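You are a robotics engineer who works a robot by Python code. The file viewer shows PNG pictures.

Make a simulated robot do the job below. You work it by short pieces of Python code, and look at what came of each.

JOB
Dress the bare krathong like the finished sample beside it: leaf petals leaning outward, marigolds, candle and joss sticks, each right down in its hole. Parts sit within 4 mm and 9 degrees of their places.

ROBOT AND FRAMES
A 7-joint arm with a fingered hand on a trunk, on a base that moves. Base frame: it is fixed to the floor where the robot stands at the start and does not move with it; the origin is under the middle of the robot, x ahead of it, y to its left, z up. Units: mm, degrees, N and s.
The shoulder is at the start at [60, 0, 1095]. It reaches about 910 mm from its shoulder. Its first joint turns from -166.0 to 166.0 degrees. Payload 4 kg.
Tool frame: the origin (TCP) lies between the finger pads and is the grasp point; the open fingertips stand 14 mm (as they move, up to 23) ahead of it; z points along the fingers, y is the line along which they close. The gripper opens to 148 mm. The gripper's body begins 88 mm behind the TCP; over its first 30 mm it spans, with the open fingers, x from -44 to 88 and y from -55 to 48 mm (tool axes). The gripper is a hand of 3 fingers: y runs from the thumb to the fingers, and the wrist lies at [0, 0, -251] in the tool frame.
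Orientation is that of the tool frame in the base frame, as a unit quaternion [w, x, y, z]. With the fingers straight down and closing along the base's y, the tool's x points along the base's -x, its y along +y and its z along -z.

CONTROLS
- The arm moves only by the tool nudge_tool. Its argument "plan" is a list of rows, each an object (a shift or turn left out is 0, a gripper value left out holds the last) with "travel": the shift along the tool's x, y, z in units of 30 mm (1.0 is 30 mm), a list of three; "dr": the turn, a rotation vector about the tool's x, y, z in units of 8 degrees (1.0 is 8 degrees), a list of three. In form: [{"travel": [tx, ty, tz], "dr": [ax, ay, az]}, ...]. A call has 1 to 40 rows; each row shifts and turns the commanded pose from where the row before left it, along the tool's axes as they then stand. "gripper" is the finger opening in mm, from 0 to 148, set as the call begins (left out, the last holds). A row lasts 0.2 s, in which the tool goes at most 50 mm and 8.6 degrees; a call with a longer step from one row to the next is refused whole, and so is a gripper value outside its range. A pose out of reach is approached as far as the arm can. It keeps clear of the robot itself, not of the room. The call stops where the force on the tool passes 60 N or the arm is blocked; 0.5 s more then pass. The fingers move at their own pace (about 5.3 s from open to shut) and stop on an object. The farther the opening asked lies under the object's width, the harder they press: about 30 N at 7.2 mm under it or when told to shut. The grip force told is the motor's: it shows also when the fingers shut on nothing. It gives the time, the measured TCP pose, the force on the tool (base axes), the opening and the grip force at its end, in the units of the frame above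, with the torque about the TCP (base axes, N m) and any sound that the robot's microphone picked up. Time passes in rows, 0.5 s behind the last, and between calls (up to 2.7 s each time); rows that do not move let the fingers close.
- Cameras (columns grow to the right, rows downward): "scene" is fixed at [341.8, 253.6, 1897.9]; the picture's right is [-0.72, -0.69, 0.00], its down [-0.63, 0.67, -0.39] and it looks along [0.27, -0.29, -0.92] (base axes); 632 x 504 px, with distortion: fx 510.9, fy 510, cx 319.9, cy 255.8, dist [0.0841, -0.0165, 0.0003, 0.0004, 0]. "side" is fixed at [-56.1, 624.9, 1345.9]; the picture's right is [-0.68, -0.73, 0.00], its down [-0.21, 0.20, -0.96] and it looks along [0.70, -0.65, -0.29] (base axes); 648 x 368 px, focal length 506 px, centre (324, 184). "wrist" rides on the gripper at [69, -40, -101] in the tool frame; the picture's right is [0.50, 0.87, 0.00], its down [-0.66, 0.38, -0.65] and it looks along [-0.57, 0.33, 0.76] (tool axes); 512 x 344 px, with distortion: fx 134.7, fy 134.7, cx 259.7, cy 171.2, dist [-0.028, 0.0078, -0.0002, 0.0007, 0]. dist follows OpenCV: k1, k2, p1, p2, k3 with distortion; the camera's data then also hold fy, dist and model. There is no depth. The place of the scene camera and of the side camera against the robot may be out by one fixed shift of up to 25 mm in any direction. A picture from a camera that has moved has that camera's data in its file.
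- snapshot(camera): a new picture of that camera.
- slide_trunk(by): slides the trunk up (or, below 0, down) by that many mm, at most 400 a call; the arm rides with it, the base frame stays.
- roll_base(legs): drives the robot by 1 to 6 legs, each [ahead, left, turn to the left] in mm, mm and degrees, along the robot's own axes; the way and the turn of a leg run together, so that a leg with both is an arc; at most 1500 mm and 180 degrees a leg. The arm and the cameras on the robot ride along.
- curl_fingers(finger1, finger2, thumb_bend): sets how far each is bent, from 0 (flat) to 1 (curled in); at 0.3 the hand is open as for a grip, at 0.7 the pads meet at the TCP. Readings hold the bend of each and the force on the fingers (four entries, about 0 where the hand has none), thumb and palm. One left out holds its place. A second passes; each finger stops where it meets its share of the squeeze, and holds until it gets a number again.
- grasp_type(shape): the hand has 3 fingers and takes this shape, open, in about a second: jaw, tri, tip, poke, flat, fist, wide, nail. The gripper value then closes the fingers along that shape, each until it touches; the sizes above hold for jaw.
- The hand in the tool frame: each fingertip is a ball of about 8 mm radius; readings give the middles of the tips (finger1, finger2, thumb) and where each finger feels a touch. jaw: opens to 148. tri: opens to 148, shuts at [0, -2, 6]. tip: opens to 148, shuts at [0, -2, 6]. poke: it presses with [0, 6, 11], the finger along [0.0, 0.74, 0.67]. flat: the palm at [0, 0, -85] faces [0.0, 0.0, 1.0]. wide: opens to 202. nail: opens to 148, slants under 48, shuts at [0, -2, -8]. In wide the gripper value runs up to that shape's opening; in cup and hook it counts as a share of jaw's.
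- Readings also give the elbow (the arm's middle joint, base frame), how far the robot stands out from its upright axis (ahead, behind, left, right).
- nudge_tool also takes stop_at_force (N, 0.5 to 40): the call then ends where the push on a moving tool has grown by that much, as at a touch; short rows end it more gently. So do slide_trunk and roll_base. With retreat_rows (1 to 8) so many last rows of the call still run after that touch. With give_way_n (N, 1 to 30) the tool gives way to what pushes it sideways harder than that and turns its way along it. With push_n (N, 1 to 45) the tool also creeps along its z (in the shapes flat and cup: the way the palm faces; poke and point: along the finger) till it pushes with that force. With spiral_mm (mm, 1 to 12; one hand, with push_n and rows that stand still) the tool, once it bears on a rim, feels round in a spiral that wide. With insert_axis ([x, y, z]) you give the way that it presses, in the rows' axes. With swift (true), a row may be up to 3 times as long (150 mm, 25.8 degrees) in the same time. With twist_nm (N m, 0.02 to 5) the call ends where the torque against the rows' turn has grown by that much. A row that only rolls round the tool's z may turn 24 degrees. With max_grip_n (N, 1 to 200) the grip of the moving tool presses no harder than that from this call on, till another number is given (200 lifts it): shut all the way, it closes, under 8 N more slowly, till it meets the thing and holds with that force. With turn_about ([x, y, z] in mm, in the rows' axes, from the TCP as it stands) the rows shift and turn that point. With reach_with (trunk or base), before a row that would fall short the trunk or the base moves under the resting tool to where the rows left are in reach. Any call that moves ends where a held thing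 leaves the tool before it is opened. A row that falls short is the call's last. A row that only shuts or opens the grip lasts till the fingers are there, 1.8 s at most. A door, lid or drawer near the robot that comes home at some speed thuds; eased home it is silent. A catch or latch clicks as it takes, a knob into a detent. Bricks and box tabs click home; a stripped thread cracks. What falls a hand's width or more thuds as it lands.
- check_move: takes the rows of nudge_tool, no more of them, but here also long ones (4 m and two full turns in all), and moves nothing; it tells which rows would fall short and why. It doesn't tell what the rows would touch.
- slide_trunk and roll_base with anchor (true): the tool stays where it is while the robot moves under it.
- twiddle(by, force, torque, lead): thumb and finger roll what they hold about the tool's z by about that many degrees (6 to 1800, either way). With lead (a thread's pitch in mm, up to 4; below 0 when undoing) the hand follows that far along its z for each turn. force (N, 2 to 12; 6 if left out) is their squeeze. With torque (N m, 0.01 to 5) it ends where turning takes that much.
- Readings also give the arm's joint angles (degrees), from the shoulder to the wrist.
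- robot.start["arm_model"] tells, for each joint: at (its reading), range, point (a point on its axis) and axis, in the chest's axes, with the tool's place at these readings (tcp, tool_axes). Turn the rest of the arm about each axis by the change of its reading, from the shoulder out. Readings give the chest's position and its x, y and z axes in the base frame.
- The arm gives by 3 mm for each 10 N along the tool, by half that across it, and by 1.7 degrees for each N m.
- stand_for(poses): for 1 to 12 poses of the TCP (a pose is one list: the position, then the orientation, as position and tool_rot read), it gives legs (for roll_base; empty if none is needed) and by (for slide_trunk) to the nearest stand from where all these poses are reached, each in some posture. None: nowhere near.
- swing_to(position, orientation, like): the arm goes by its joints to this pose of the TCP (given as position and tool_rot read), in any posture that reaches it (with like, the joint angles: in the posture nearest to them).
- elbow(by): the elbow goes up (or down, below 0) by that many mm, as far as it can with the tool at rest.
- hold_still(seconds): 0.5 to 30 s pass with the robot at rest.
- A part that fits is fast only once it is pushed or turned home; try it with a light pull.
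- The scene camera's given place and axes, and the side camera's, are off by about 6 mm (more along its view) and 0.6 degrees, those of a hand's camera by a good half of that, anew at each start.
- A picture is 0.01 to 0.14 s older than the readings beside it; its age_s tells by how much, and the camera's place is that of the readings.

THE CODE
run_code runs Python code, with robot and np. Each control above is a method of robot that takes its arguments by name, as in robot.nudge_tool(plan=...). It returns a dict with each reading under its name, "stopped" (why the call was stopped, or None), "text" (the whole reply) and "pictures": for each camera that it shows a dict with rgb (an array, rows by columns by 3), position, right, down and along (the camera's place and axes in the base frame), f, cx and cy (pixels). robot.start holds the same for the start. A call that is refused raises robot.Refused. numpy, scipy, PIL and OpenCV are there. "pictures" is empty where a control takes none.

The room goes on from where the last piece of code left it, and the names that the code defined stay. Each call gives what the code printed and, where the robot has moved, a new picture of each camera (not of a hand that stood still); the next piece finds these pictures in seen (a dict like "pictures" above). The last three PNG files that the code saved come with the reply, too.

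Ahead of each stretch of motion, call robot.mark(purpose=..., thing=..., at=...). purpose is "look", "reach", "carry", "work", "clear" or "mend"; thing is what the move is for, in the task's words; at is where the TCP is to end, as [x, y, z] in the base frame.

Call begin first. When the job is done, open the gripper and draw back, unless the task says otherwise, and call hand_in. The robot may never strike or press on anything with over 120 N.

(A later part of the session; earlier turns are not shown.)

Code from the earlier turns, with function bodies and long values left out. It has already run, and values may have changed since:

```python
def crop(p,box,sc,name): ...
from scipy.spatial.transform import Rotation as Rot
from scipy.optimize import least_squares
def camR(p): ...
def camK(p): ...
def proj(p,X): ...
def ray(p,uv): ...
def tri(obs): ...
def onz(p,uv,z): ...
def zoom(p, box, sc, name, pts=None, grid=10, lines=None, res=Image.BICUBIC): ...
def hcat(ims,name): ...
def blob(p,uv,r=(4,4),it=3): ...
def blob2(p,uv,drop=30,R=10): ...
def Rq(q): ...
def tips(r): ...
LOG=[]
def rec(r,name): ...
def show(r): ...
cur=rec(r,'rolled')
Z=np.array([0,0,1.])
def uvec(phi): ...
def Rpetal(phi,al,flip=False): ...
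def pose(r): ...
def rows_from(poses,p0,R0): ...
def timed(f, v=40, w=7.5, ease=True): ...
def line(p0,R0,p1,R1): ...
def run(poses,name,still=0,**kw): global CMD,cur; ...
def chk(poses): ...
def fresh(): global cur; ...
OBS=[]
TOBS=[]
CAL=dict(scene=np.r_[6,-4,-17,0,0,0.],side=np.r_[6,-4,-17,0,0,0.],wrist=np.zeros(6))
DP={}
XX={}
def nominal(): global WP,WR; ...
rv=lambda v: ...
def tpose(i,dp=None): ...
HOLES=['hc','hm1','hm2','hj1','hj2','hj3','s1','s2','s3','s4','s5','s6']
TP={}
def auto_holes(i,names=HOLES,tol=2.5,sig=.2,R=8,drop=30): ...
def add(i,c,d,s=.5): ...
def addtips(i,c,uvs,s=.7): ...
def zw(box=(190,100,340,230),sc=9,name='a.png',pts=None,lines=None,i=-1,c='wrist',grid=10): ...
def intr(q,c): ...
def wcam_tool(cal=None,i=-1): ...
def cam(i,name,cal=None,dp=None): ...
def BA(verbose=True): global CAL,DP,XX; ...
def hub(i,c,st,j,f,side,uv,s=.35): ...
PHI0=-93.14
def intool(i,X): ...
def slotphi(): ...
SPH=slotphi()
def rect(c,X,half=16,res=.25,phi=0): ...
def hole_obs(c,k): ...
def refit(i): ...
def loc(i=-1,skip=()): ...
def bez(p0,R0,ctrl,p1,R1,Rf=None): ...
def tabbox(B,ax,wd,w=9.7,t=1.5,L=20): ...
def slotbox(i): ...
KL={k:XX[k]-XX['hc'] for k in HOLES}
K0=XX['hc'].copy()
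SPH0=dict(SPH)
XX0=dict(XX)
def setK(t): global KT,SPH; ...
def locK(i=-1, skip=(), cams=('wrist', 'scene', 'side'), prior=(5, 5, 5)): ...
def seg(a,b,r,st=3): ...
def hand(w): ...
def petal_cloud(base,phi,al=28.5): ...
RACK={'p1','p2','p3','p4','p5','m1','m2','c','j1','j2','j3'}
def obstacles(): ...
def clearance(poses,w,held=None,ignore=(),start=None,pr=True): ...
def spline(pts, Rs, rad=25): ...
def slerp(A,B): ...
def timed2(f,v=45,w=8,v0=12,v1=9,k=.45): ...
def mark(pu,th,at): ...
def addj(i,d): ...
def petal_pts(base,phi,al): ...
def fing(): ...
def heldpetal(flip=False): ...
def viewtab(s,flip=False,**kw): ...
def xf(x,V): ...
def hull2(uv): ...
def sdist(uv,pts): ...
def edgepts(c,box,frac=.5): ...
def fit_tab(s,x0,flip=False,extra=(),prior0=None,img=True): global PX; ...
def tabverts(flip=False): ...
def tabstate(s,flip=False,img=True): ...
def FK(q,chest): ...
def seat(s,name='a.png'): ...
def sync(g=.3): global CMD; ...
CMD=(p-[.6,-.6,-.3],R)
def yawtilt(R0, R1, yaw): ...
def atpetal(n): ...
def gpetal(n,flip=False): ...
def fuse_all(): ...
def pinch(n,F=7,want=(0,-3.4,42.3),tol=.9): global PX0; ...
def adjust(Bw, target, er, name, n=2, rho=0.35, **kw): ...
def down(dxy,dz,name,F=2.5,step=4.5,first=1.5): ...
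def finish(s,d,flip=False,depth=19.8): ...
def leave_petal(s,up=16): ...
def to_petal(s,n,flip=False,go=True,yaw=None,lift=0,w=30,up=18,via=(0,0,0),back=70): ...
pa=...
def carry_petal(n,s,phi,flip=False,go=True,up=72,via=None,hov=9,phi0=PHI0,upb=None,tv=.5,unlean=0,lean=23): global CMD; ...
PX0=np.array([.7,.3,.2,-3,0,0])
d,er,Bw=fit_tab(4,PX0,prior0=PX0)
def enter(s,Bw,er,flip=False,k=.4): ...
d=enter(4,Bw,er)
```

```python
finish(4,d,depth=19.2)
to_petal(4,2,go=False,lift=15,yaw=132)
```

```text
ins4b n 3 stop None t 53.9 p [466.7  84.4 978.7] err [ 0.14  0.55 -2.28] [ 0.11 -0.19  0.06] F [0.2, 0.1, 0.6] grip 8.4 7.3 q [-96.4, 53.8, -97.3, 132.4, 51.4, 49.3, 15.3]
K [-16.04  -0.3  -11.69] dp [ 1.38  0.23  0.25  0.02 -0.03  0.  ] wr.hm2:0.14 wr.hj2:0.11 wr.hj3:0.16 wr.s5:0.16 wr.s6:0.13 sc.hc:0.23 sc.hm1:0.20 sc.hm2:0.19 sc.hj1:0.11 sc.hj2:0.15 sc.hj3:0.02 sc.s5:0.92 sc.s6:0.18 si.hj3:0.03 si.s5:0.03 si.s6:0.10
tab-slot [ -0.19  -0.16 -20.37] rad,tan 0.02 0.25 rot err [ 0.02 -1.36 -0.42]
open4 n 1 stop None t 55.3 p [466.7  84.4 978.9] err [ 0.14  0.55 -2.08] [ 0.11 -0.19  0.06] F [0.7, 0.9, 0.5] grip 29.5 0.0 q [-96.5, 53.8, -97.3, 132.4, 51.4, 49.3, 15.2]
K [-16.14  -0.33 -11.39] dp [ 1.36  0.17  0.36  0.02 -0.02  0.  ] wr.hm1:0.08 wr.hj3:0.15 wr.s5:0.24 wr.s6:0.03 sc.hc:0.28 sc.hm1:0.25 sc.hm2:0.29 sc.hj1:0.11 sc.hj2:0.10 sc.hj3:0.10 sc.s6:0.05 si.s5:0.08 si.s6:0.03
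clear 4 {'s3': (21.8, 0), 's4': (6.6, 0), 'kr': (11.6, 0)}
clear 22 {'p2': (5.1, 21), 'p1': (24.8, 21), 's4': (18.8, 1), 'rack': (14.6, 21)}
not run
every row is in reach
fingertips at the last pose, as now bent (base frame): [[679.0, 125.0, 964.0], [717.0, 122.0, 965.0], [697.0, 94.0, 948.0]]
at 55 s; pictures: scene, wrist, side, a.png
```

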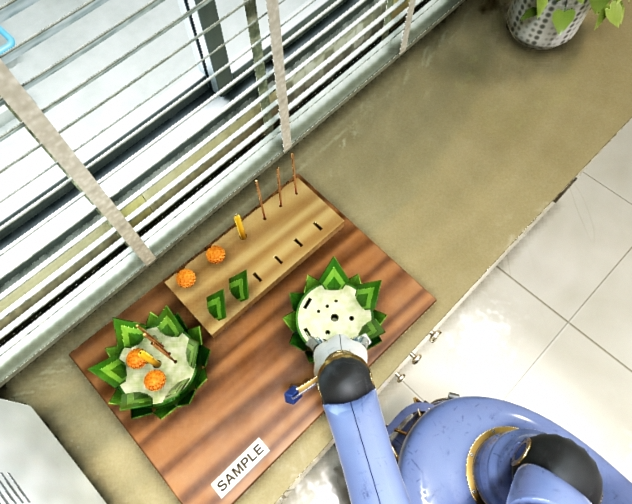

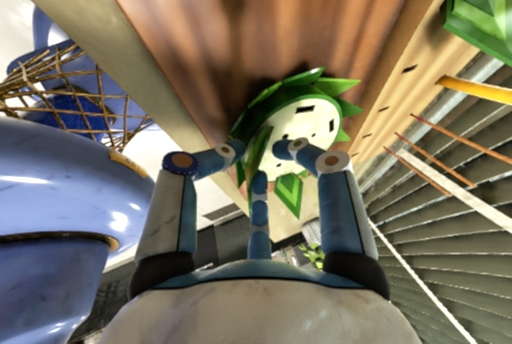

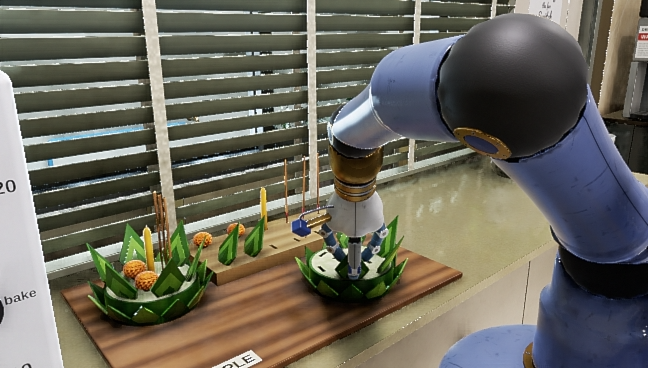

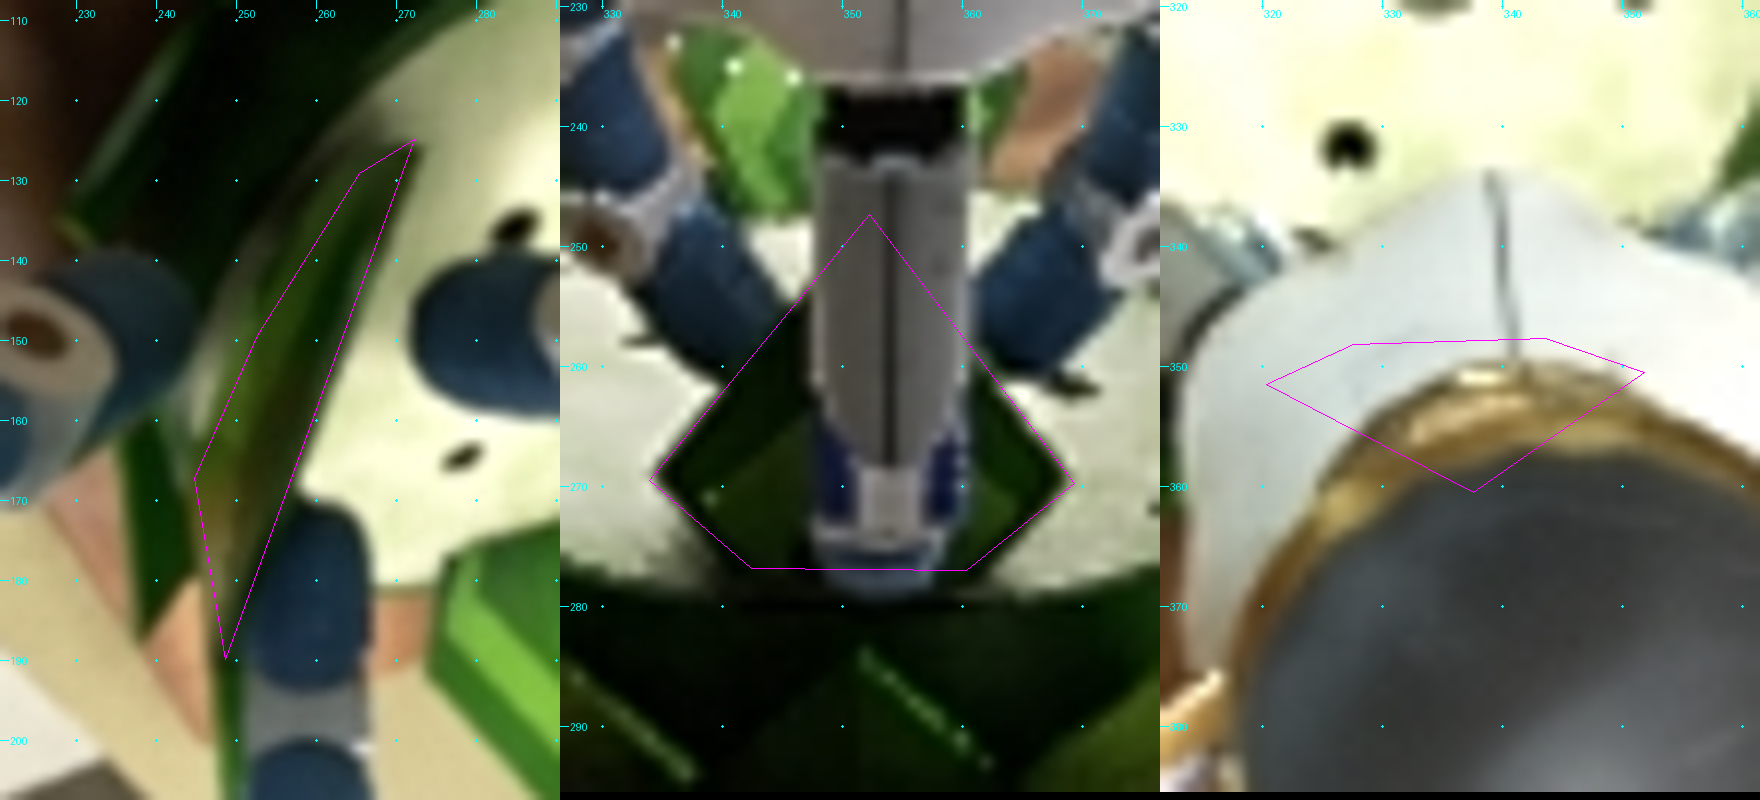

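```python
CMD=(CMD[0]-[.4,.2,0],CMD[1])
to_petal(4,2,lift=15,yaw=132)
```

```text
clear 4 {'s3': (21.5, 0), 's4': (6.5, 0), 'kr': (11.6, 0)}
clear 22 {'p2': (5.1, 21), 'p1': (24.8, 21), 's4': (18.7, 1), 'rack': (14.6, 21)}
back4 n 4 stop None t 56.6 p [ 447.1  102.  1048.8] err [-0.18 -0.66 -0.19] [-0.22 -0.01 -0.07] F [0.2, -1.3, -1.4] grip 29.6 0.0 q [-104.6, 55.4, -110.2, 127.8, 43.0, 61.7, 20.2]
at2 n 22 stop None t 61.3 p [698.  111.5 962.8] err [ 0.22  0.13 -1.17] [ 0.19  0.11 -0.14] F [0.4, 0.6, 0.0] grip 29.6 0.0 q [-15.7, 52.3, -35.0, 68.9, 57.3, 77.9, -115.0]
K [-15.88  -0.61 -12.21] dp [0. 0. 0. 0. 0. 0.] sc.hm2:0.09 sc.hj3:0.25 sc.s5:0.54 si.hm1:0.14 si.hj3:0.10 si.s5:0.21 si.s6:0.17
[[  1.75  -3.94  40.77]
 [  0.75  -3.58 -39.  ]]
at 61 s; pictures: scene, wrist, side, a.png
```

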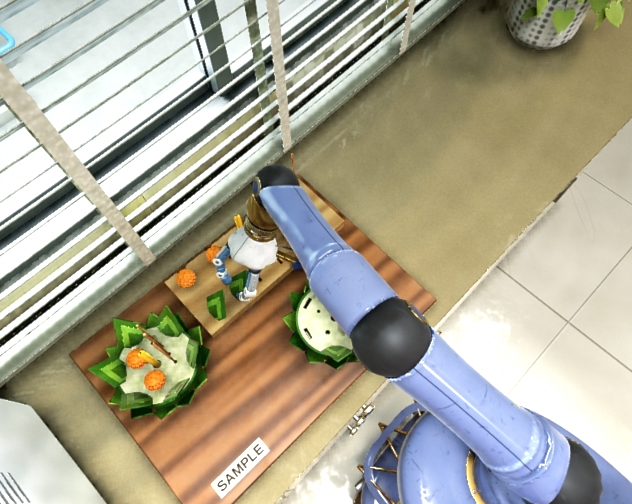

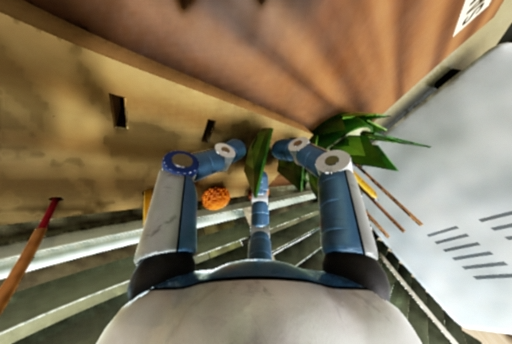

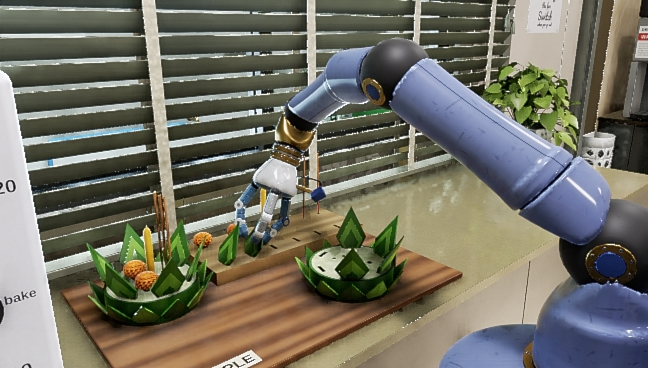

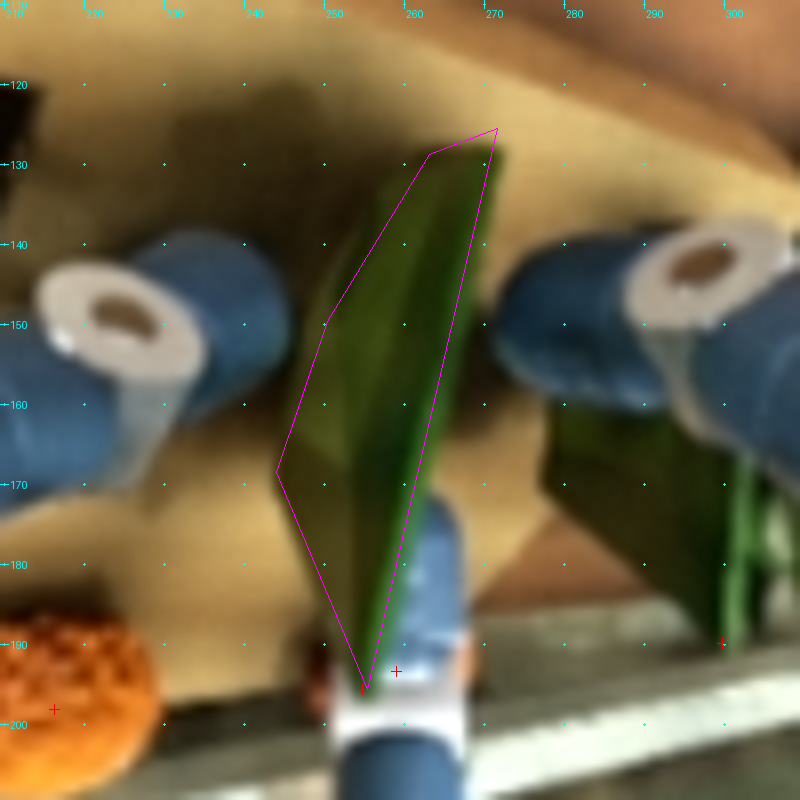

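```python
KREF=np.array([-15.93,-.35,-11.68]);locK_free=locK
def locK(i=-1,skip=(),prior=(.15,.15,.15),**kw):
    setK(KREF);locK_free(i,skip,prior=prior,**kw)
pinch(2,want=(1.2,-3.4,42.5),tol=1.3);print(PX0)
PX0=np.array([.3,-.1,-1.5,-3,0,0])
for kw in(dict(),dict(unlean=12)): pa=carry_petal(2,5,SPH[5],go=False,**kw)
chk(pa+[(pa[-1][0]-Z*30,pa[-1][1])])
```

```text
shut2 n 1 stop None t 63.1 p [698.  111.5 962.8] err [ 0.08 -0.16 -0.82] [ 0.12 -0.03 -0.14] F [-0.2, 0.6, 0.4] grip 9.9 7.5 q [-15.7, 52.2, -35.1, 69.0, 57.3, 77.8, -115.0]
{'grip_width': 9.9, 'finger_force': 7.5, 'finger forces': [4.4, 3.1, 0.0, 0.0, 6.8, 0.0], 'fingertips': [[5.8, 5.6, 3.4], [-8.1, 6.1, 4.1], [-0.8, -11.6, 5.8]], 'touch': [[4.7, 0.4, 4.1], [-7.3, 1.3, 3.7], [-0.2, -5.7, 5.7]]}
K [-15.9   -0.44 -11.77] dp [0. 0. 0. 0. 0. 0.] sc.hm2:0.13 sc.hj3:0.11 sc.s5:0.83 si.hm1:0.17 si.hj3:0.12 si.s5:0.07 si.s6:0.09
[[  1.96  -3.74  41.08]
 [  0.84  -3.41 -38.68]]
[ 1.36 -0.07 -1.42  0.    0.    0.  ]
clear 30 {'p1': (17.0, 2), 's4': (27.1, 29), 'kr': (6.5, 29)}
clear 30 {'p1': (17.1, 2), 's4': (27.1, 29), 'kr': (6.5, 29)}
every row is in reach
fingertips at the last pose, as now bent (base frame): [[546.0, 95.0, 977.0], [532.0, 98.0, 977.0], [544.0, 112.0, 968.0]]
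at 63 s; pictures: scene, wrist, side, a.png
```

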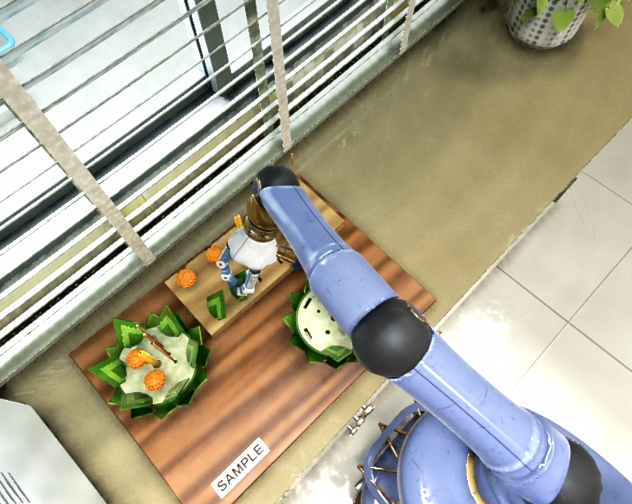

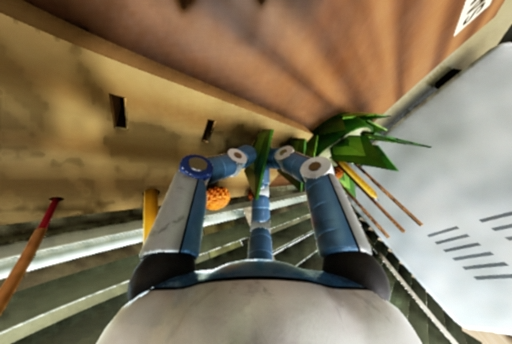

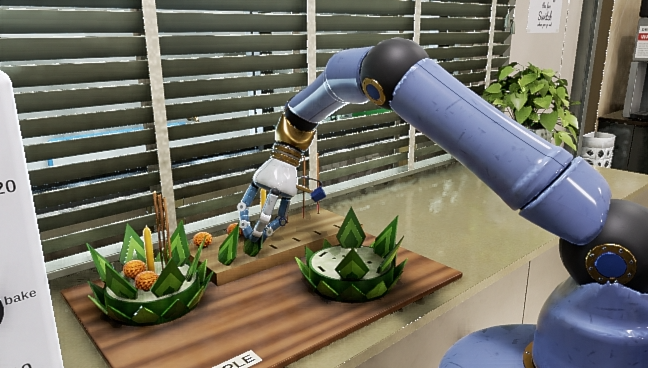

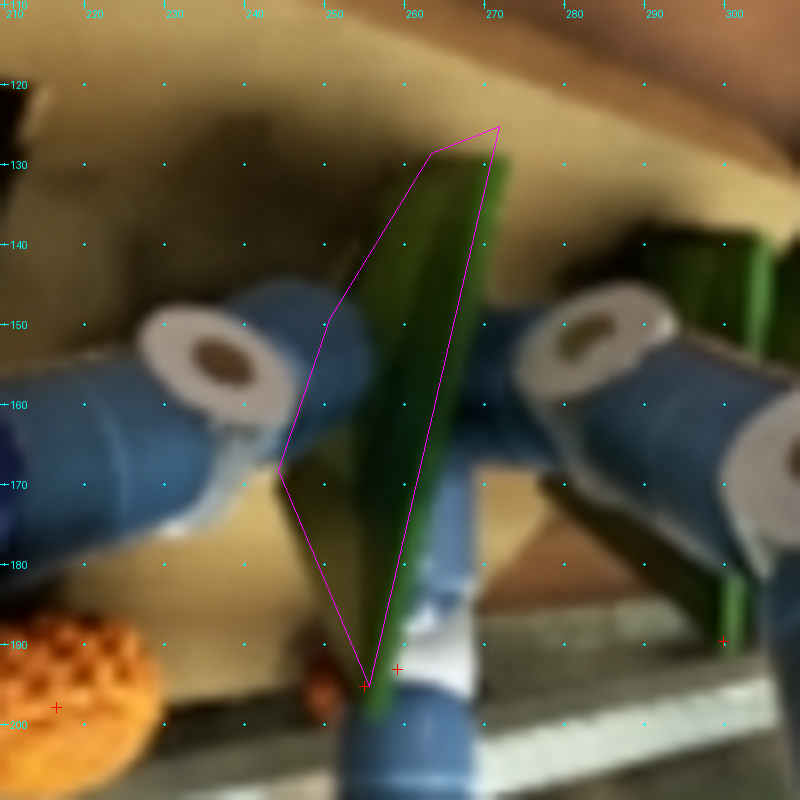

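```python
PX0=np.array([.3,.2,-3,-3,0,0])
carry_petal(2,5,SPH[5],unlean=12);print(cur['elbow'])
d,er,Bw=fit_tab(5,PX0,prior0=PX0)
```

```text
clear 30 {'p1': (17.1, 2), 's4': (26.3, 29), 'kr': (5.1, 29)}
hov5 n 30 stop None t 69.5 p [ 540.7  104.5 1004.9] err [-0.49  1.13 -1.28] [-0.16 -0.01  0.19] F [0.7, -0.4, 0.9] grip 10.3 6.8 q [-69.2, 69.7, -93.0, 93.5, 46.7, 87.6, 80.2]
K [-16.01  -0.32 -11.64] dp [ 1.24  0.   -0.07  0.   -0.03  0.02] wr.hc:0.12 wr.hj1:0.02 wr.hj2:0.05 wr.hj3:0.17 wr.s6:0.23 sc.hc:0.20 sc.hm1:0.23 sc.hm2:0.21 sc.hj1:0.13 sc.hj2:0.17 sc.hj3:0.03 sc.s6:0.15 si.hm1:0.11 si.hj3:0.16
{'grip_width': 10.3, 'finger_force': 6.8, 'finger forces': [5.1, 3.5, 0.0, 0.1, 8.4, 0.0], 'fingertips': [[7.9, 4.1, 4.7], [-9.3, 5.2, 4.0], [-0.3, -13.1, 5.5]], 'touch': [[5.7, -1.0, 4.8], [-9.1, -0.6, 3.6], [0.5, -7.0, 6.2]]}
[260.2, 305.9, 1213.3]
x [ 0.13  0.24 -2.84 -2.09 -0.46 -1.1 ] n 148 rms 0.17 tab-slot [0.1  1.79 7.96] rad,tan 1.76 0.37 rot err [-0.03  0.81  0.9 ]
at 70 s; pictures: scene, wrist, side, a.png
```

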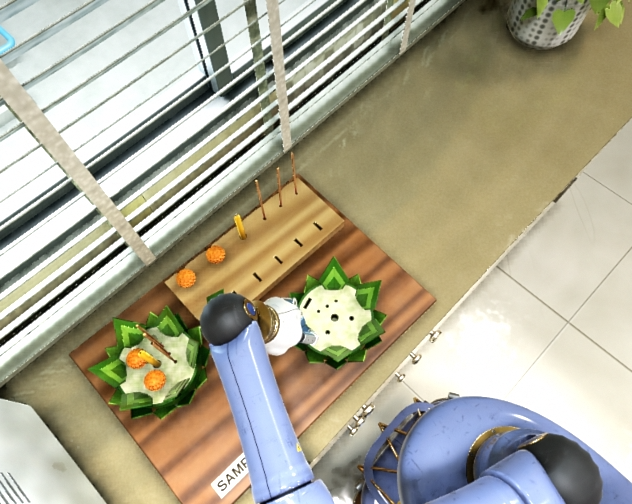

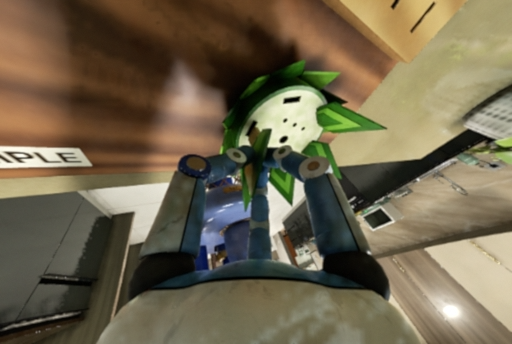

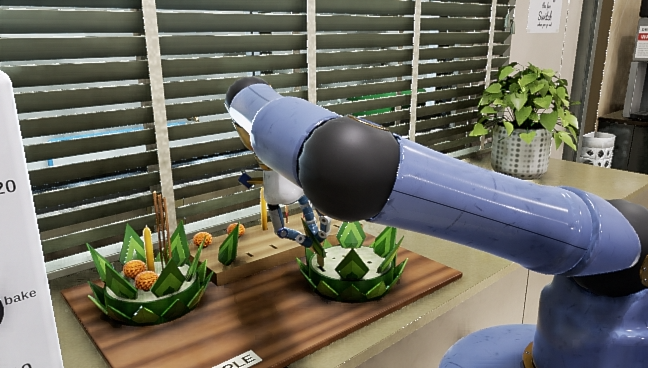

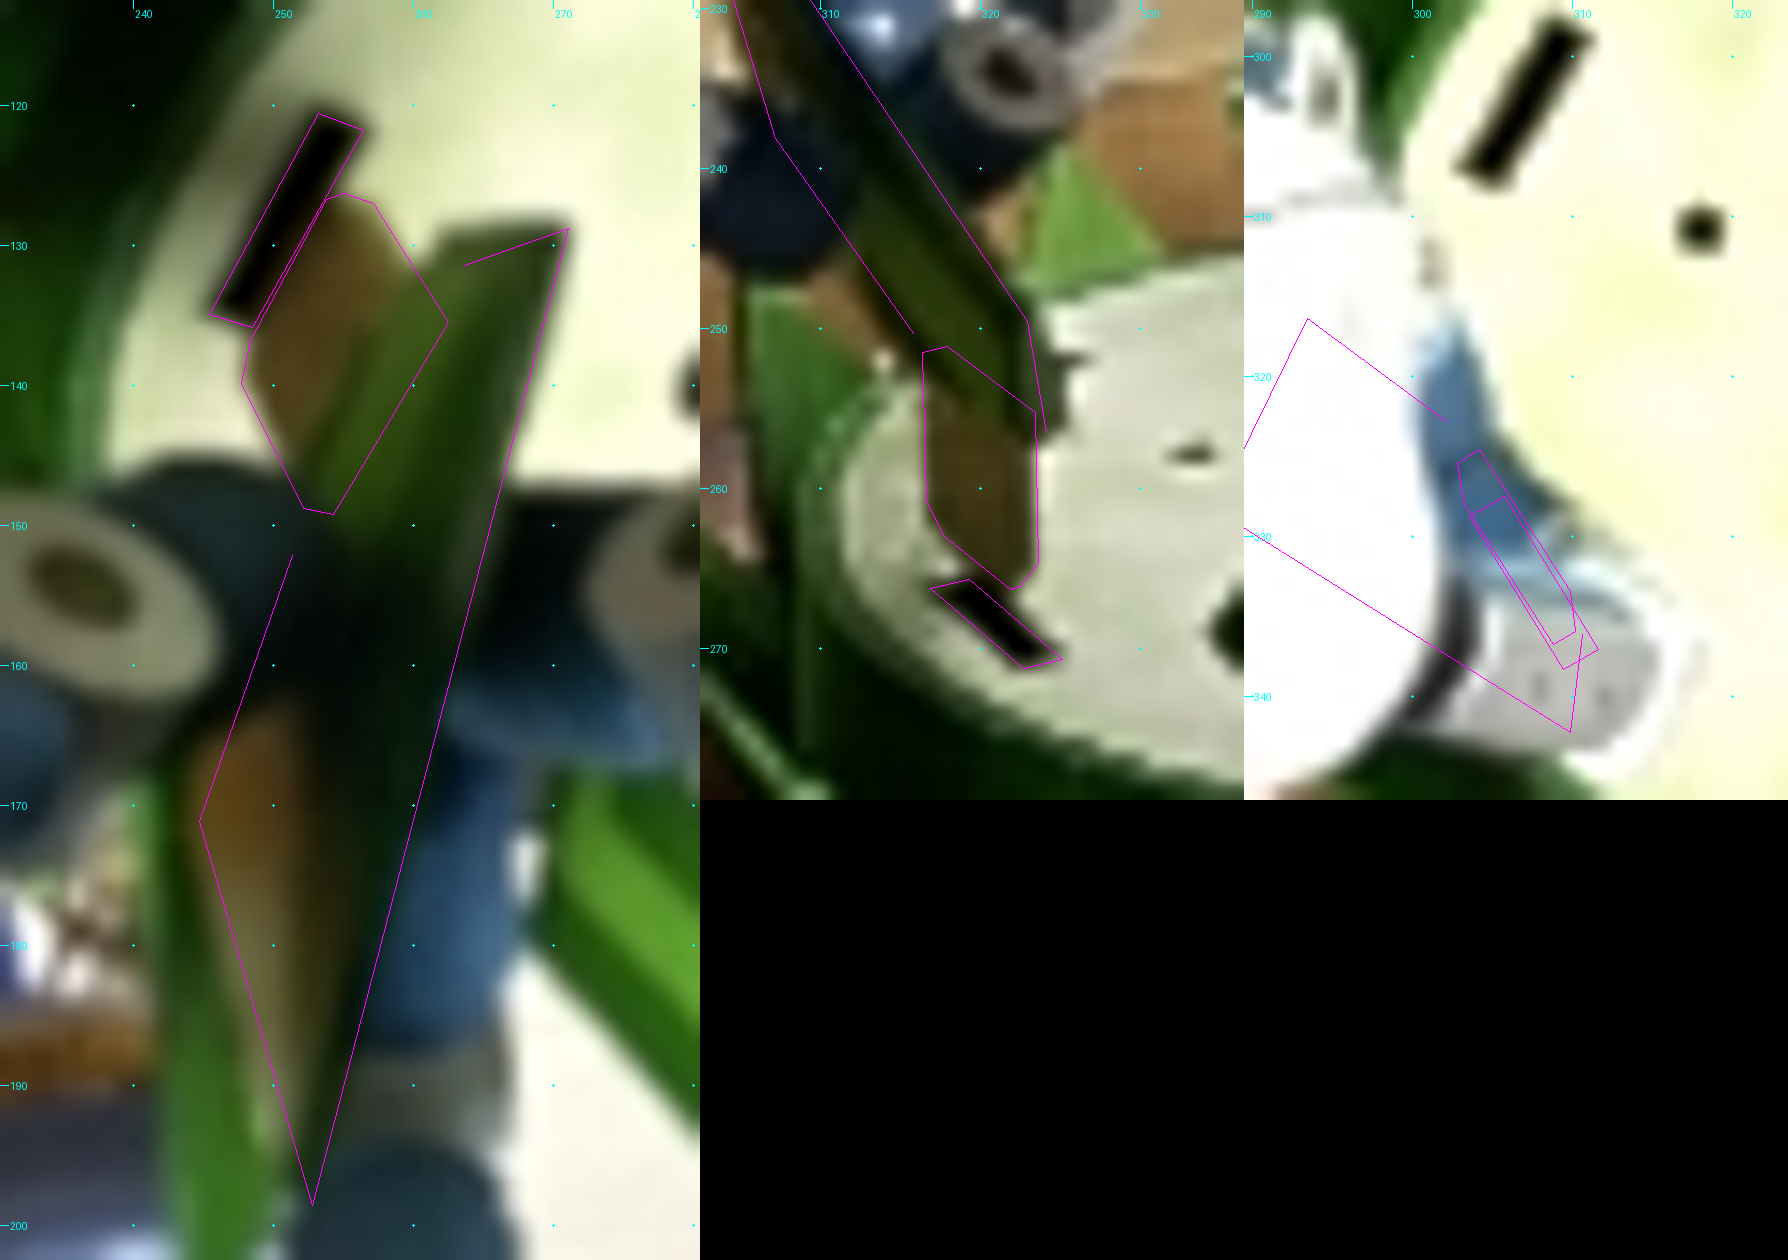

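```python
d=enter(5,Bw,er)
```

```text
adj5 n 2 stop None t 70.3 p [ 541.5  101.9 1001.3] err [ 0.49 -0.29  0.43] [-0.13  0.45 -0.13] F [-0.6, -0.3, 0.8] grip 10.3 7.0 q [-68.8, 70.7, -93.5, 93.9, 47.9, 87.7, 79.7]
K [-16.    -0.32 -11.65] dp [ 0.85  0.13 -0.24  0.02 -0.03  0.01] wr.hj1:0.12 wr.hj2:0.15 wr.hj3:0.26 wr.s6:0.26 sc.hc:0.19 sc.hm1:0.24 sc.hm2:0.21 sc.hj1:0.13 sc.hj2:0.17 sc.hj3:0.03 sc.s6:0.16 si.hm1:0.10 si.hj3:0.18
tab-slot [ 0.33 -1.22  3.82] rad,tan -1.09 -0.64 rot err [0.04 0.84 0.35]
ins5a n 4 stop None t 71.4 p [541.1 101.8 989.6] err [-0.01 -1.07  0.05] [-0.24  0.46 -0.13] F [0.0, 0.5, 1.4] grip 10.3 7.3 q [-68.9, 71.5, -92.3, 94.7, 48.6, 86.5, 79.9]
K [-16.01  -0.31 -11.63] dp [ 1.59 -0.03 -0.19  0.02 -0.03  0.01] wr.hj1:0.06 wr.hj2:0.05 wr.hj3:0.24 wr.s6:0.33 sc.hc:0.20 sc.hm1:0.23 sc.hm2:0.21 sc.hj1:0.12 sc.hj2:0.16 sc.hj3:0.03 sc.s6:0.16 si.hm1:0.11 si.hj3:0.16
tab-slot [ 0.23 -0.77 -8.36] rad,tan -0.68 -0.42 rot err [-0.02  0.92  0.34]
{'grip_width': 10.3, 'finger_force': 7.3, 'finger forces': [5.2, 3.5, 0.1, 0.0, 8.4, 0.1], 'fingertips': [[7.9, 4.1, 4.7], [-9.3, 5.2, 4.0], [-0.3, -13.1, 5.5]], 'touch': [[5.2, -2.1, 5.3], [-9.2, -0.9, 4.6], [0.7, -6.9, 6.2]]}
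at 71 s; pictures: scene, wrist, side, a.png
```

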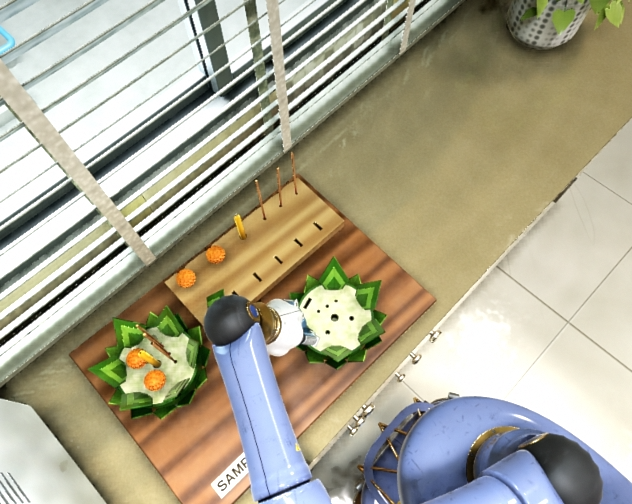

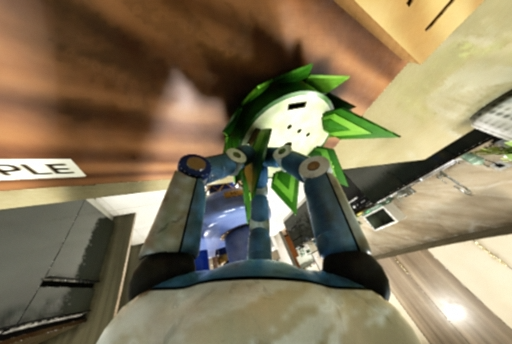

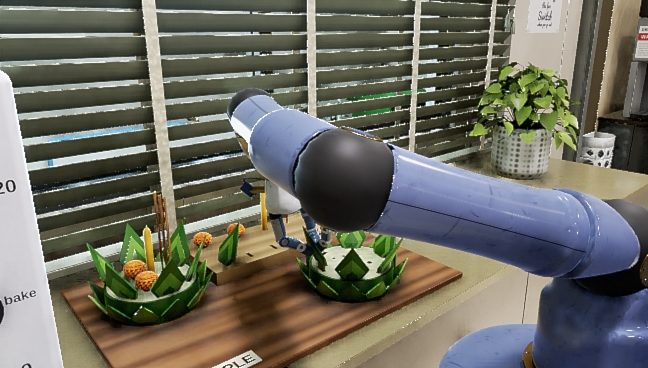

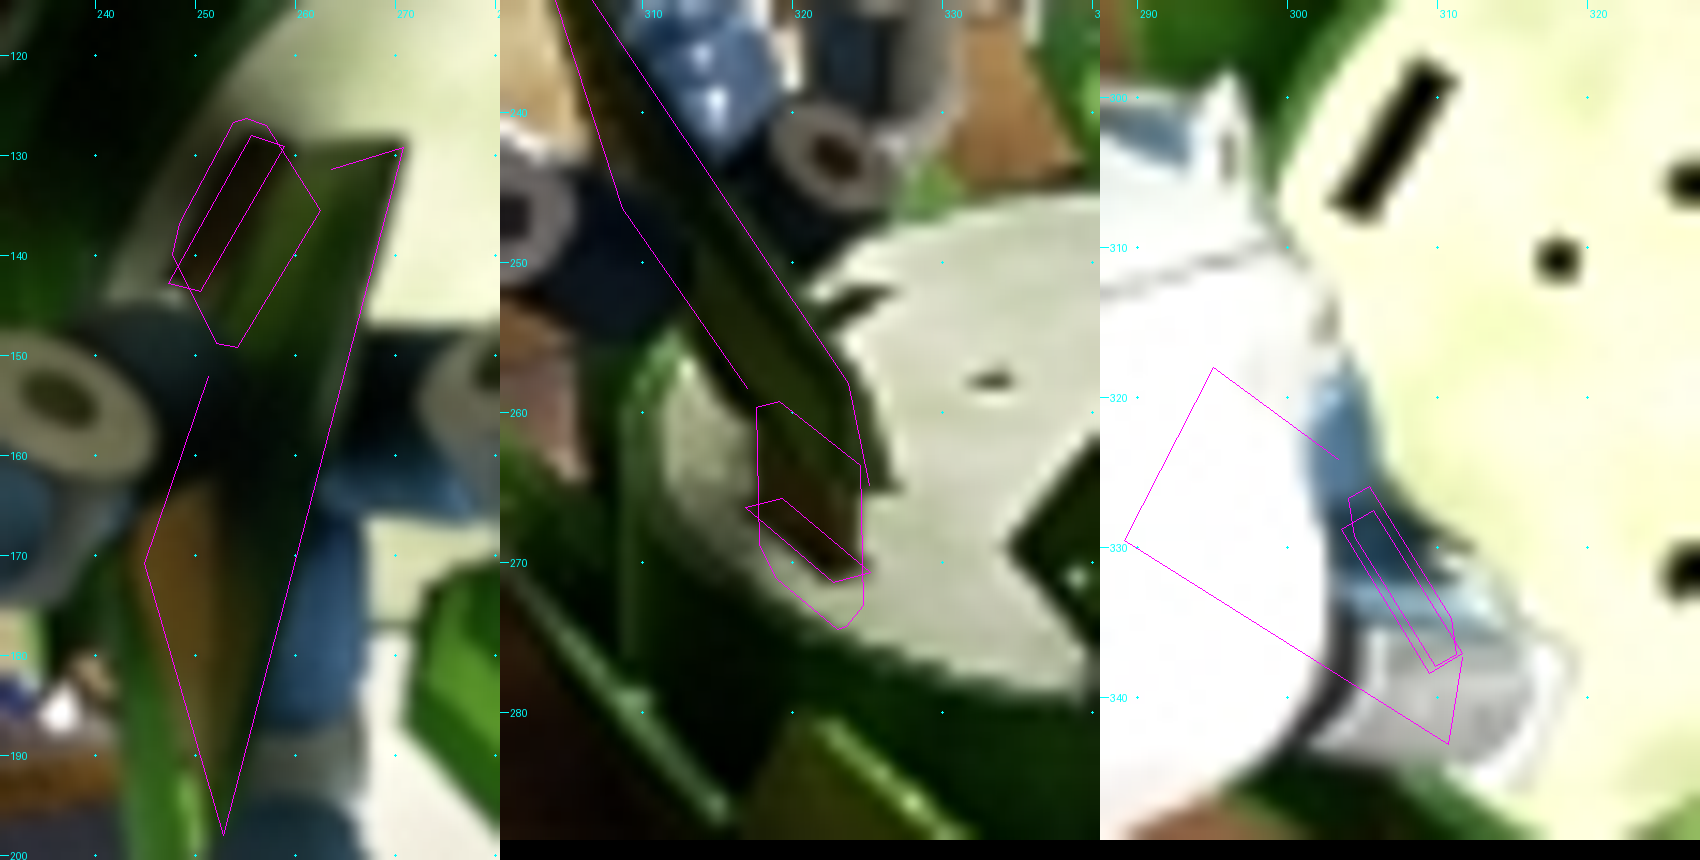

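```python
finish(5,d,depth=19.3)
to_petal(5,1,flip=True,go=False,lift=10,yaw=12)
```

```text
ins5b n 3 stop None t 72.4 p [541.9 102.  979.6] err [ 0.9  -1.25  0.99] [-0.13  0.45 -0.13] F [-0.8, -0.2, -0.7] grip 10.3 6.5 q [-68.9, 72.1, -91.5, 95.3, 49.4, 85.5, 80.1]
K [-16.01  -0.32 -11.62] dp [ 1.19  0.08 -0.31  0.03 -0.03  0.  ] wr.hj1:0.06 wr.hj2:0.05 wr.hj3:0.26 wr.s6:0.42 sc.hc:0.20 sc.hm1:0.24 sc.hm2:0.21 sc.hj1:0.13 sc.hj2:0.16 sc.hj3:0.03 sc.s6:0.17 si.hm1:0.10 si.hj3:0.16
tab-slot [  0.59  -0.64 -18.28] rad,tan -0.46 -0.74 rot err [0.04 0.86 0.27]
open5 n 1 stop None t 73.8 p [541.8 102.  979.7] err [ 0.8  -1.25  1.09] [-0.13  0.45 -0.13] F [-0.1, 0.4, -0.1] grip 30.0 0.1 q [-68.9, 72.1, -91.5, 95.3, 49.3, 85.5, 80.1]
K [-16.01  -0.33 -11.64] dp [ 1.23  0.04 -0.31  0.03 -0.03  0.01] wr.hj1:0.11 wr.hj3:0.28 wr.s6:0.39 sc.hc:0.20 sc.hm1:0.24 sc.hm2:0.21 sc.hj1:0.13 sc.hj2:0.17 sc.hj3:0.04 sc.s6:0.08 si.hm1:0.10 si.hj3:0.16
clear 4 {'s5': (6.4, 2), 's4': (21.7, 0), 'kr': (10.0, 0)}
clear 12 {'p1': (4.7, 11), 's5': (22.7, 0), 'rack': (16.8, 11)}
not run
every row is in reach
fingertips at the last pose, as now bent (base frame): [[719.0, 153.0, 951.0], [681.0, 155.0, 951.0], [702.0, 184.0, 967.0]]
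at 74 s; pictures: scene, wrist, side, a.png
```

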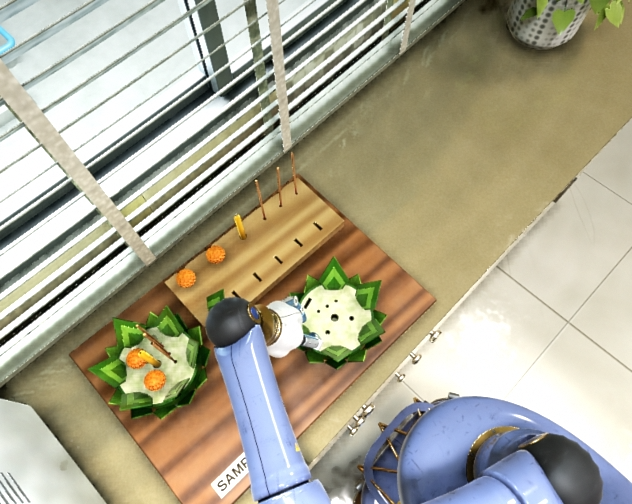

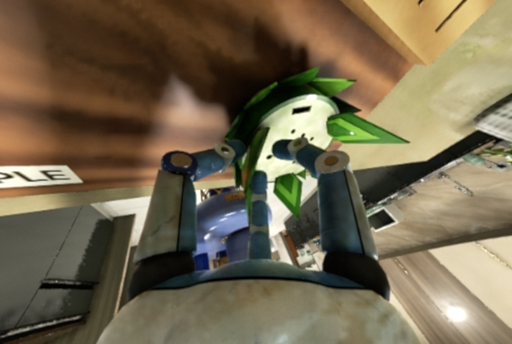

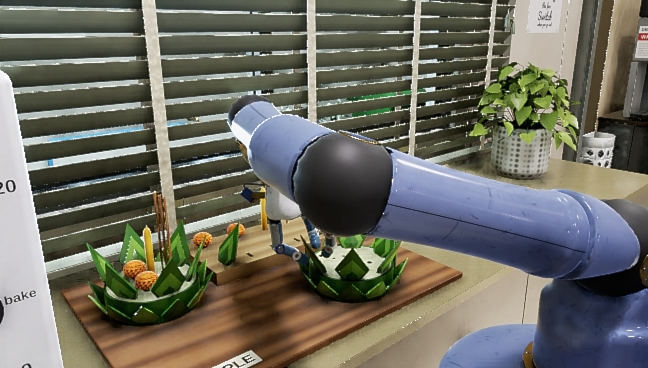

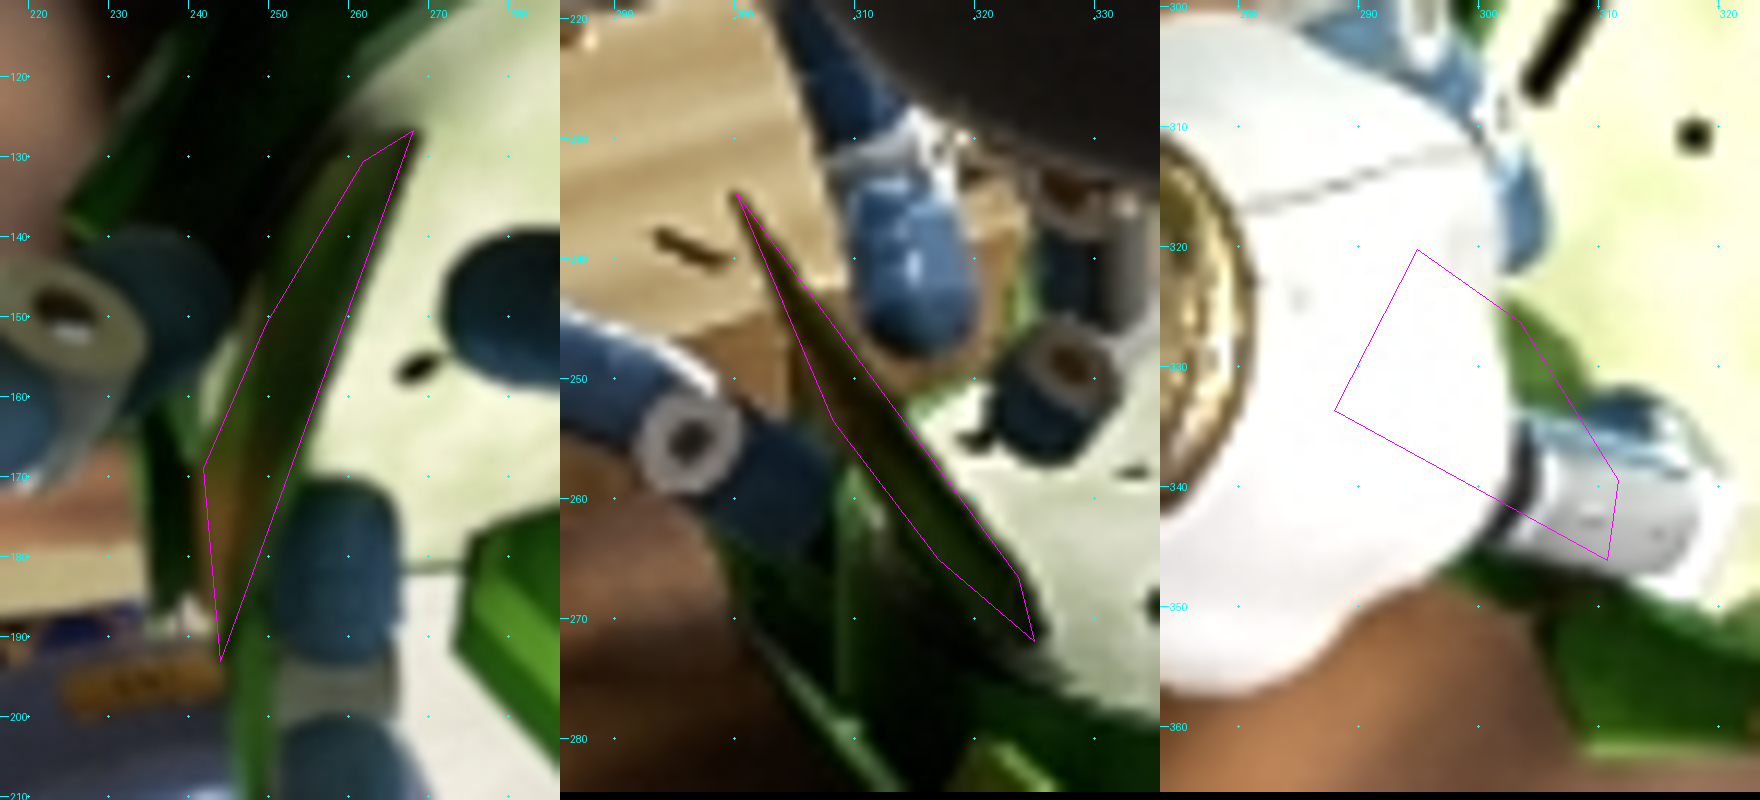

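```python
print([(i,e['name']) for i,e in enumerate(LOG)])
ix={e['name']:i for i,e in enumerate(LOG)}
fr={'ins2':['s2'],'hov1':['s2','s1'],'ins1a':['s2','s1'],'at5':['s2'],'hov3':['s1','s2','s3'],'ins3a':['s1','s2','s3'],'back3':['s1','s2','s3'],'back1':['s1','s2'],'hov4':['s1','s2','s3','s4'],'ins4b':['s1','s2','s3','s4'],'back4':['s1','s2','s3','s4'],'hov5':['s1','s2','s3','s4','s5'],'ins5a':['s1','s2','s3','s4','s5']}
setK(KREF);fuse_all()
for n,sk in fr.items():
    i=ix[n]
    for c in (['wrist','scene','side'] if n=='ins2' else ['wrist']):
        cc=cam(i,c)
        for k in HOLES:
            if k in sk or (c=='scene' and k in('s5','s3','hc')): continue
            o=hole_obs(cc,k)
            if o: OBS.append((i,c,'q_'+k,o[0],.2))
for k in HOLES: XX['q_'+k]=XX[k].copy();XX[k]=XX0[k].copy()
def BA(verbose=True):
    global CAL,DP,XX
    fuse_all()
    names=sorted({o[2] for o in OBS});idx=sorted({o[0] for o in OBS if o[1]=='wrist'}|{o[0] for o in TOBS if o[1]!='wrist'})
    tn=sorted({o[2][0] for o in TOBS if isinstance(o[2],tuple)});qs=[k for k in HOLES if 'q_'+k in names]
    x0=np.r_[CAL['scene'],CAL['side'],CAL['wrist'],np.ravel([DP.get(i,np.zeros(6)) for i in idx]),np.ravel([XX[n] for n in names]),np.ravel([TP[n] for n in tn])]
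    G={}
    for o in OBS: G.setdefault((o[0] if o[1]=='wrist' else 0,o[1]),[]).append(o)
    GT={}
    for o in TOBS: GT.setdefault((o[0],o[1]),[]).append(o)
    def un(x):
        cal=dict(scene=x[:9],side=x[9:18],wrist=x[18:27]);n=27+6*len(idx);m=n+3*len(names)
        return cal,dict(zip(idx,x[27:n].reshape(-1,6))),dict(zip(names,x[n:m].reshape(-1,3))),dict(zip(tn,x[m:].reshape(-1,3)))
    def res(x,rep=False):
        cal,dp,xx,tp=un(x);out=[];bad=[]
        for (i,c),L in G.items():
            e=proj(cam(i,c,cal,dp),[xx[o[2]] for o in L])-np.array([o[3] for o in L]);s=np.array([o[4] for o in L])[:,None];out.append((e/s).ravel())
            if rep: bad+=[(o[0],c,o[2],q.round(2).tolist()) for o,q in zip(L,e) if np.linalg.norm(q)>2.8*o[4]]
        for (i,c),L in GT.items():
            p,R=tpose(i,dp)
            e=proj(cam(i,c,cal,dp),[p+R@(o[2][1]@tp[o[2][0]] if isinstance(o[2],tuple) else o[2]) for o in L])-np.array([o[3] for o in L]);s=np.array([o[4] for o in L])[:,None];out.append((e/s).ravel())
            if rep: bad+=[(o[0],c,'T',o[3].tolist(),q.round(2).tolist()) for o,q in zip(L,e) if np.linalg.norm(q)>2.2*o[4]]
        m=(cal['scene'][:3]+cal['side'][:3])/2
        out+=[m/15,(cal['scene'][:3]-cal['side'][:3])/8,cal['scene'][3:6]/.5,cal['side'][3:6]/.5,cal['wrist'][:3]/3,cal['wrist'][3:6]/.4]
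        for c in cal: out.append((cal[c][6:]-[0,-.25,-.25])/[.3,.4,.4])
        for i in idx: out+=[dp[i][:3]/.45,dp[i][3:]/.11]
        zs=np.array([xx[h][2] for h in HOLES+['q_'+k for k in qs]]);out.append((zs-zs.mean())/.1)
        a=np.array([xx[k][0]+1j*xx[k][1] for k in qs]);b=np.array([xx['q_'+k][0]+1j*xx['q_'+k][1] for k in qs]);a-=a.mean();b-=b.mean()
        r=(a.conj()*b).sum();e=(b-a*r/abs(r))/.04;out+=[e.real,e.imag]
        zs=np.array([xx[h][2] for h in names if h[:2] in('rk','jb','rs')]);out.append((zs-zs.mean())/.3)
        zs=np.array([xx[h][2] for h in names if h[:2]=='pt']);out.append((zs-zs.mean())/.4)
        return bad if rep else np.concatenate(out)
    s=least_squares(res,x0,loss='soft_l1',f_scale=2,x_scale='jac',max_nfev=7)
    cal,dp,xx,tp=un(s.x);CAL=cal;DP.update(dp);XX.update(xx);TP.update(tp)
    sd=un(np.sqrt(np.diag(np.linalg.inv(s.jac.T@s.jac))))
    print('cost',s.cost,len(s.fun)-len(x0),CAL,'\nsd',sd[0]['wrist'],sd[2]['hc'],sd[2]['pt6']);print(res(s.x,True))
BA()
XX0=dict(XX)
def adoptK():
    global KL,K0,SPH0,KREF
    qs=[k for k in HOLES if k!='s2']
    a=np.array([XX0[k][0]+1j*XX0[k][1] for k in qs]);b=np.array([XX0['q_'+k][0]+1j*XX0['q_'+k][1] for k in qs])
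    th=np.angle(((a-a.mean()).conj()*(b-b.mean())).sum(),deg=True)
    for k in HOLES: XX[k]=XX0[k].copy()
    SPH0=slotphi();K0=XX0['hc'].copy();KL={k:XX0[k]-K0 for k in HOLES};KREF=np.r_[(XX0['q_hc']-K0)[:2],th];setK(KREF)
adoptK();print(K0,KREF,SPH)
for k in HOLES: print(k,rv([0,0,-(SPH0[6]+330)])@KL[k])
for n in fr: print(n,DP[ix[n]])
for k in ['pt1','pt6','rs6','m1','m2','jbc','ct','jb1','jt1','jb2','jt2','jb3','jt3','sm1','sm2','sct','sj1']:print(k,XX[k])
```

```text
[(0, 'start'), (1, 'rolled'), (2, 'way1'), (3, 'pre6'), (4, 'at6'), (5, 'shut6'), (6, 'lift6a'), (7, 'lift6b'), (8, 'hov2'), (9, 'ins2'), (10, 'back2'), (11, 'at5'), (12, 'shut5'), (13, 'shut5b'), (14, 'hov1'), (15, 'adj1'), (16, 'ins1a'), (17, 'ins1b'), (18, 'open1'), (19, 'back1'), (20, 'at4'), (21, 'ctr4'), (22, 'shut4'), (23, 'hov3'), (24, 'adj3'), (25, 'ins3a'), (26, 'ins3b'), (27, 'open3'), (28, 'back3'), (29, 'at3'), (30, 'shut3'), (31, 'hov4'), (32, 'adj4'), (33, 'ins4a'), (34, 'ins4b'), (35, 'open4'), (36, 'back4'), (37, 'at2'), (38, 'shut2'), (39, 'hov5'), (40, 'adj5'), (41, 'ins5a'), (42, 'ins5b'), (43, 'open5')]
cost 132.25865894213842 528 {'scene': array([ 5.99, -0.87, -4.81,  0.09, -0.16, -0.23,  0.  , -0.22, -0.24]), 'side': array([  6.71,   2.37, -10.5 ,   0.38,  -0.16,  -0.18,   0.14,  -0.23,  -0.23]), 'wrist': array([-4.07,  2.14,  3.24, -0.15,  0.2 ,  0.3 , -0.16, -0.23, -0.15])} 
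sd [0.33 0.28 0.51 0.13 0.1  0.09 0.18 0.25 0.3 ] [0.21 0.23 0.43] [0.69 0.62 0.68]
[(36, 'wrist', 'q_s6', [-0.01, 0.57]), (0, 'wrist', 'T', [259.5, 208.7], [-0.47, 1.0]), (3, 'wrist', 'T', [288.2, 145.8], [-1.04, 2.29])]
[537.7   31.78 939.33] [-15.94  -0.32 -11.62] {1: np.float64(-45.25188841109046), 2: np.float64(-105.25188841109046), 3: np.float64(-165.25188841109045), 4: np.float64(-225.25188841109045), 5: np.float64(-285.2518884110904), 6: np.float64(-345.2518884110904)}
hc [0. 0. 0.]
hm1 [-17.96 -26.79  -0.03]
hm2 [-17.98  27.05   0.01]
hj1 [ 27.11 -19.83  -0.02]
hj2 [26.94  0.2  -0.01]
hj3 [26.86 20.28  0.  ]
s1 [ 51.81 -29.96  -0.03]
s2 [ -0.01 -59.77  -0.  ]
s3 [-51.75 -29.93  -0.02]
s4 [-52.   30.1   0. ]
s5 [-0.12 60.02  0.02]
s6 [51.96 29.96 -0.01]
ins2 [-0.15 -0.85  0.25  0.01  0.   -0.05]
hov1 [ 0.09 -0.32 -0.35 -0.03 -0.02  0.01]
ins1a [ 0.43 -0.27 -0.52 -0.02 -0.03 -0.02]
at5 [-0.13 -0.08 -0.05  0.    0.01  0.11]
hov3 [ 0.29  0.19  0.5   0.02 -0.05 -0.04]
ins3a [ 0.17  0.24  0.17  0.01 -0.02 -0.01]
back3 [ 0.13  0.52  0.13  0.04 -0.02  0.05]
back1 [ 0.52 -0.39 -0.45 -0.06 -0.05 -0.02]
hov4 [ 0.56  0.62  0.01  0.04 -0.03 -0.01]
ins4b [ 1.33  0.13  0.36  0.01 -0.05  0.01]
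back4 [ 0.35  1.31 -0.59  0.15 -0.    0.09]
hov5 [ 1.09 -0.07 -0.02 -0.01 -0.03  0.02]
ins5a [ 1.46 -0.12 -0.11  0.   -0.04  0.02]
pt1 [699.87 146.17 995.44]
pt6 [ 684.4  -132.65  995.55]
rs6 [685.37 -94.86 925.26]
m1 [789.75 174.91 943.31]
m2 [785.72 100.13 942.82]
jbc [783.28  30.47 925.47]
ct [ 783.03   29.6  1022.87]
jb1 [779.96 -29.31 925.44]
jt1 [ 784.97  -33.28 1068.82]
jb2 [777.31 -74.59 925.44]
jt2 [ 775.1   -79.97 1068.91]
jb3 [ 774.39 -119.59  925.54]
jt3 [ 778.15 -122.77 1067.51]
sm1 [729.23 338.21 955.45]
sm2 [674.55 340.71 956.19]
sct [ 699.9   320.16 1038.17]
sj1 [ 718.61  292.84 1084.58]
at 74 s; pictures: none, as the robot has not moved
```

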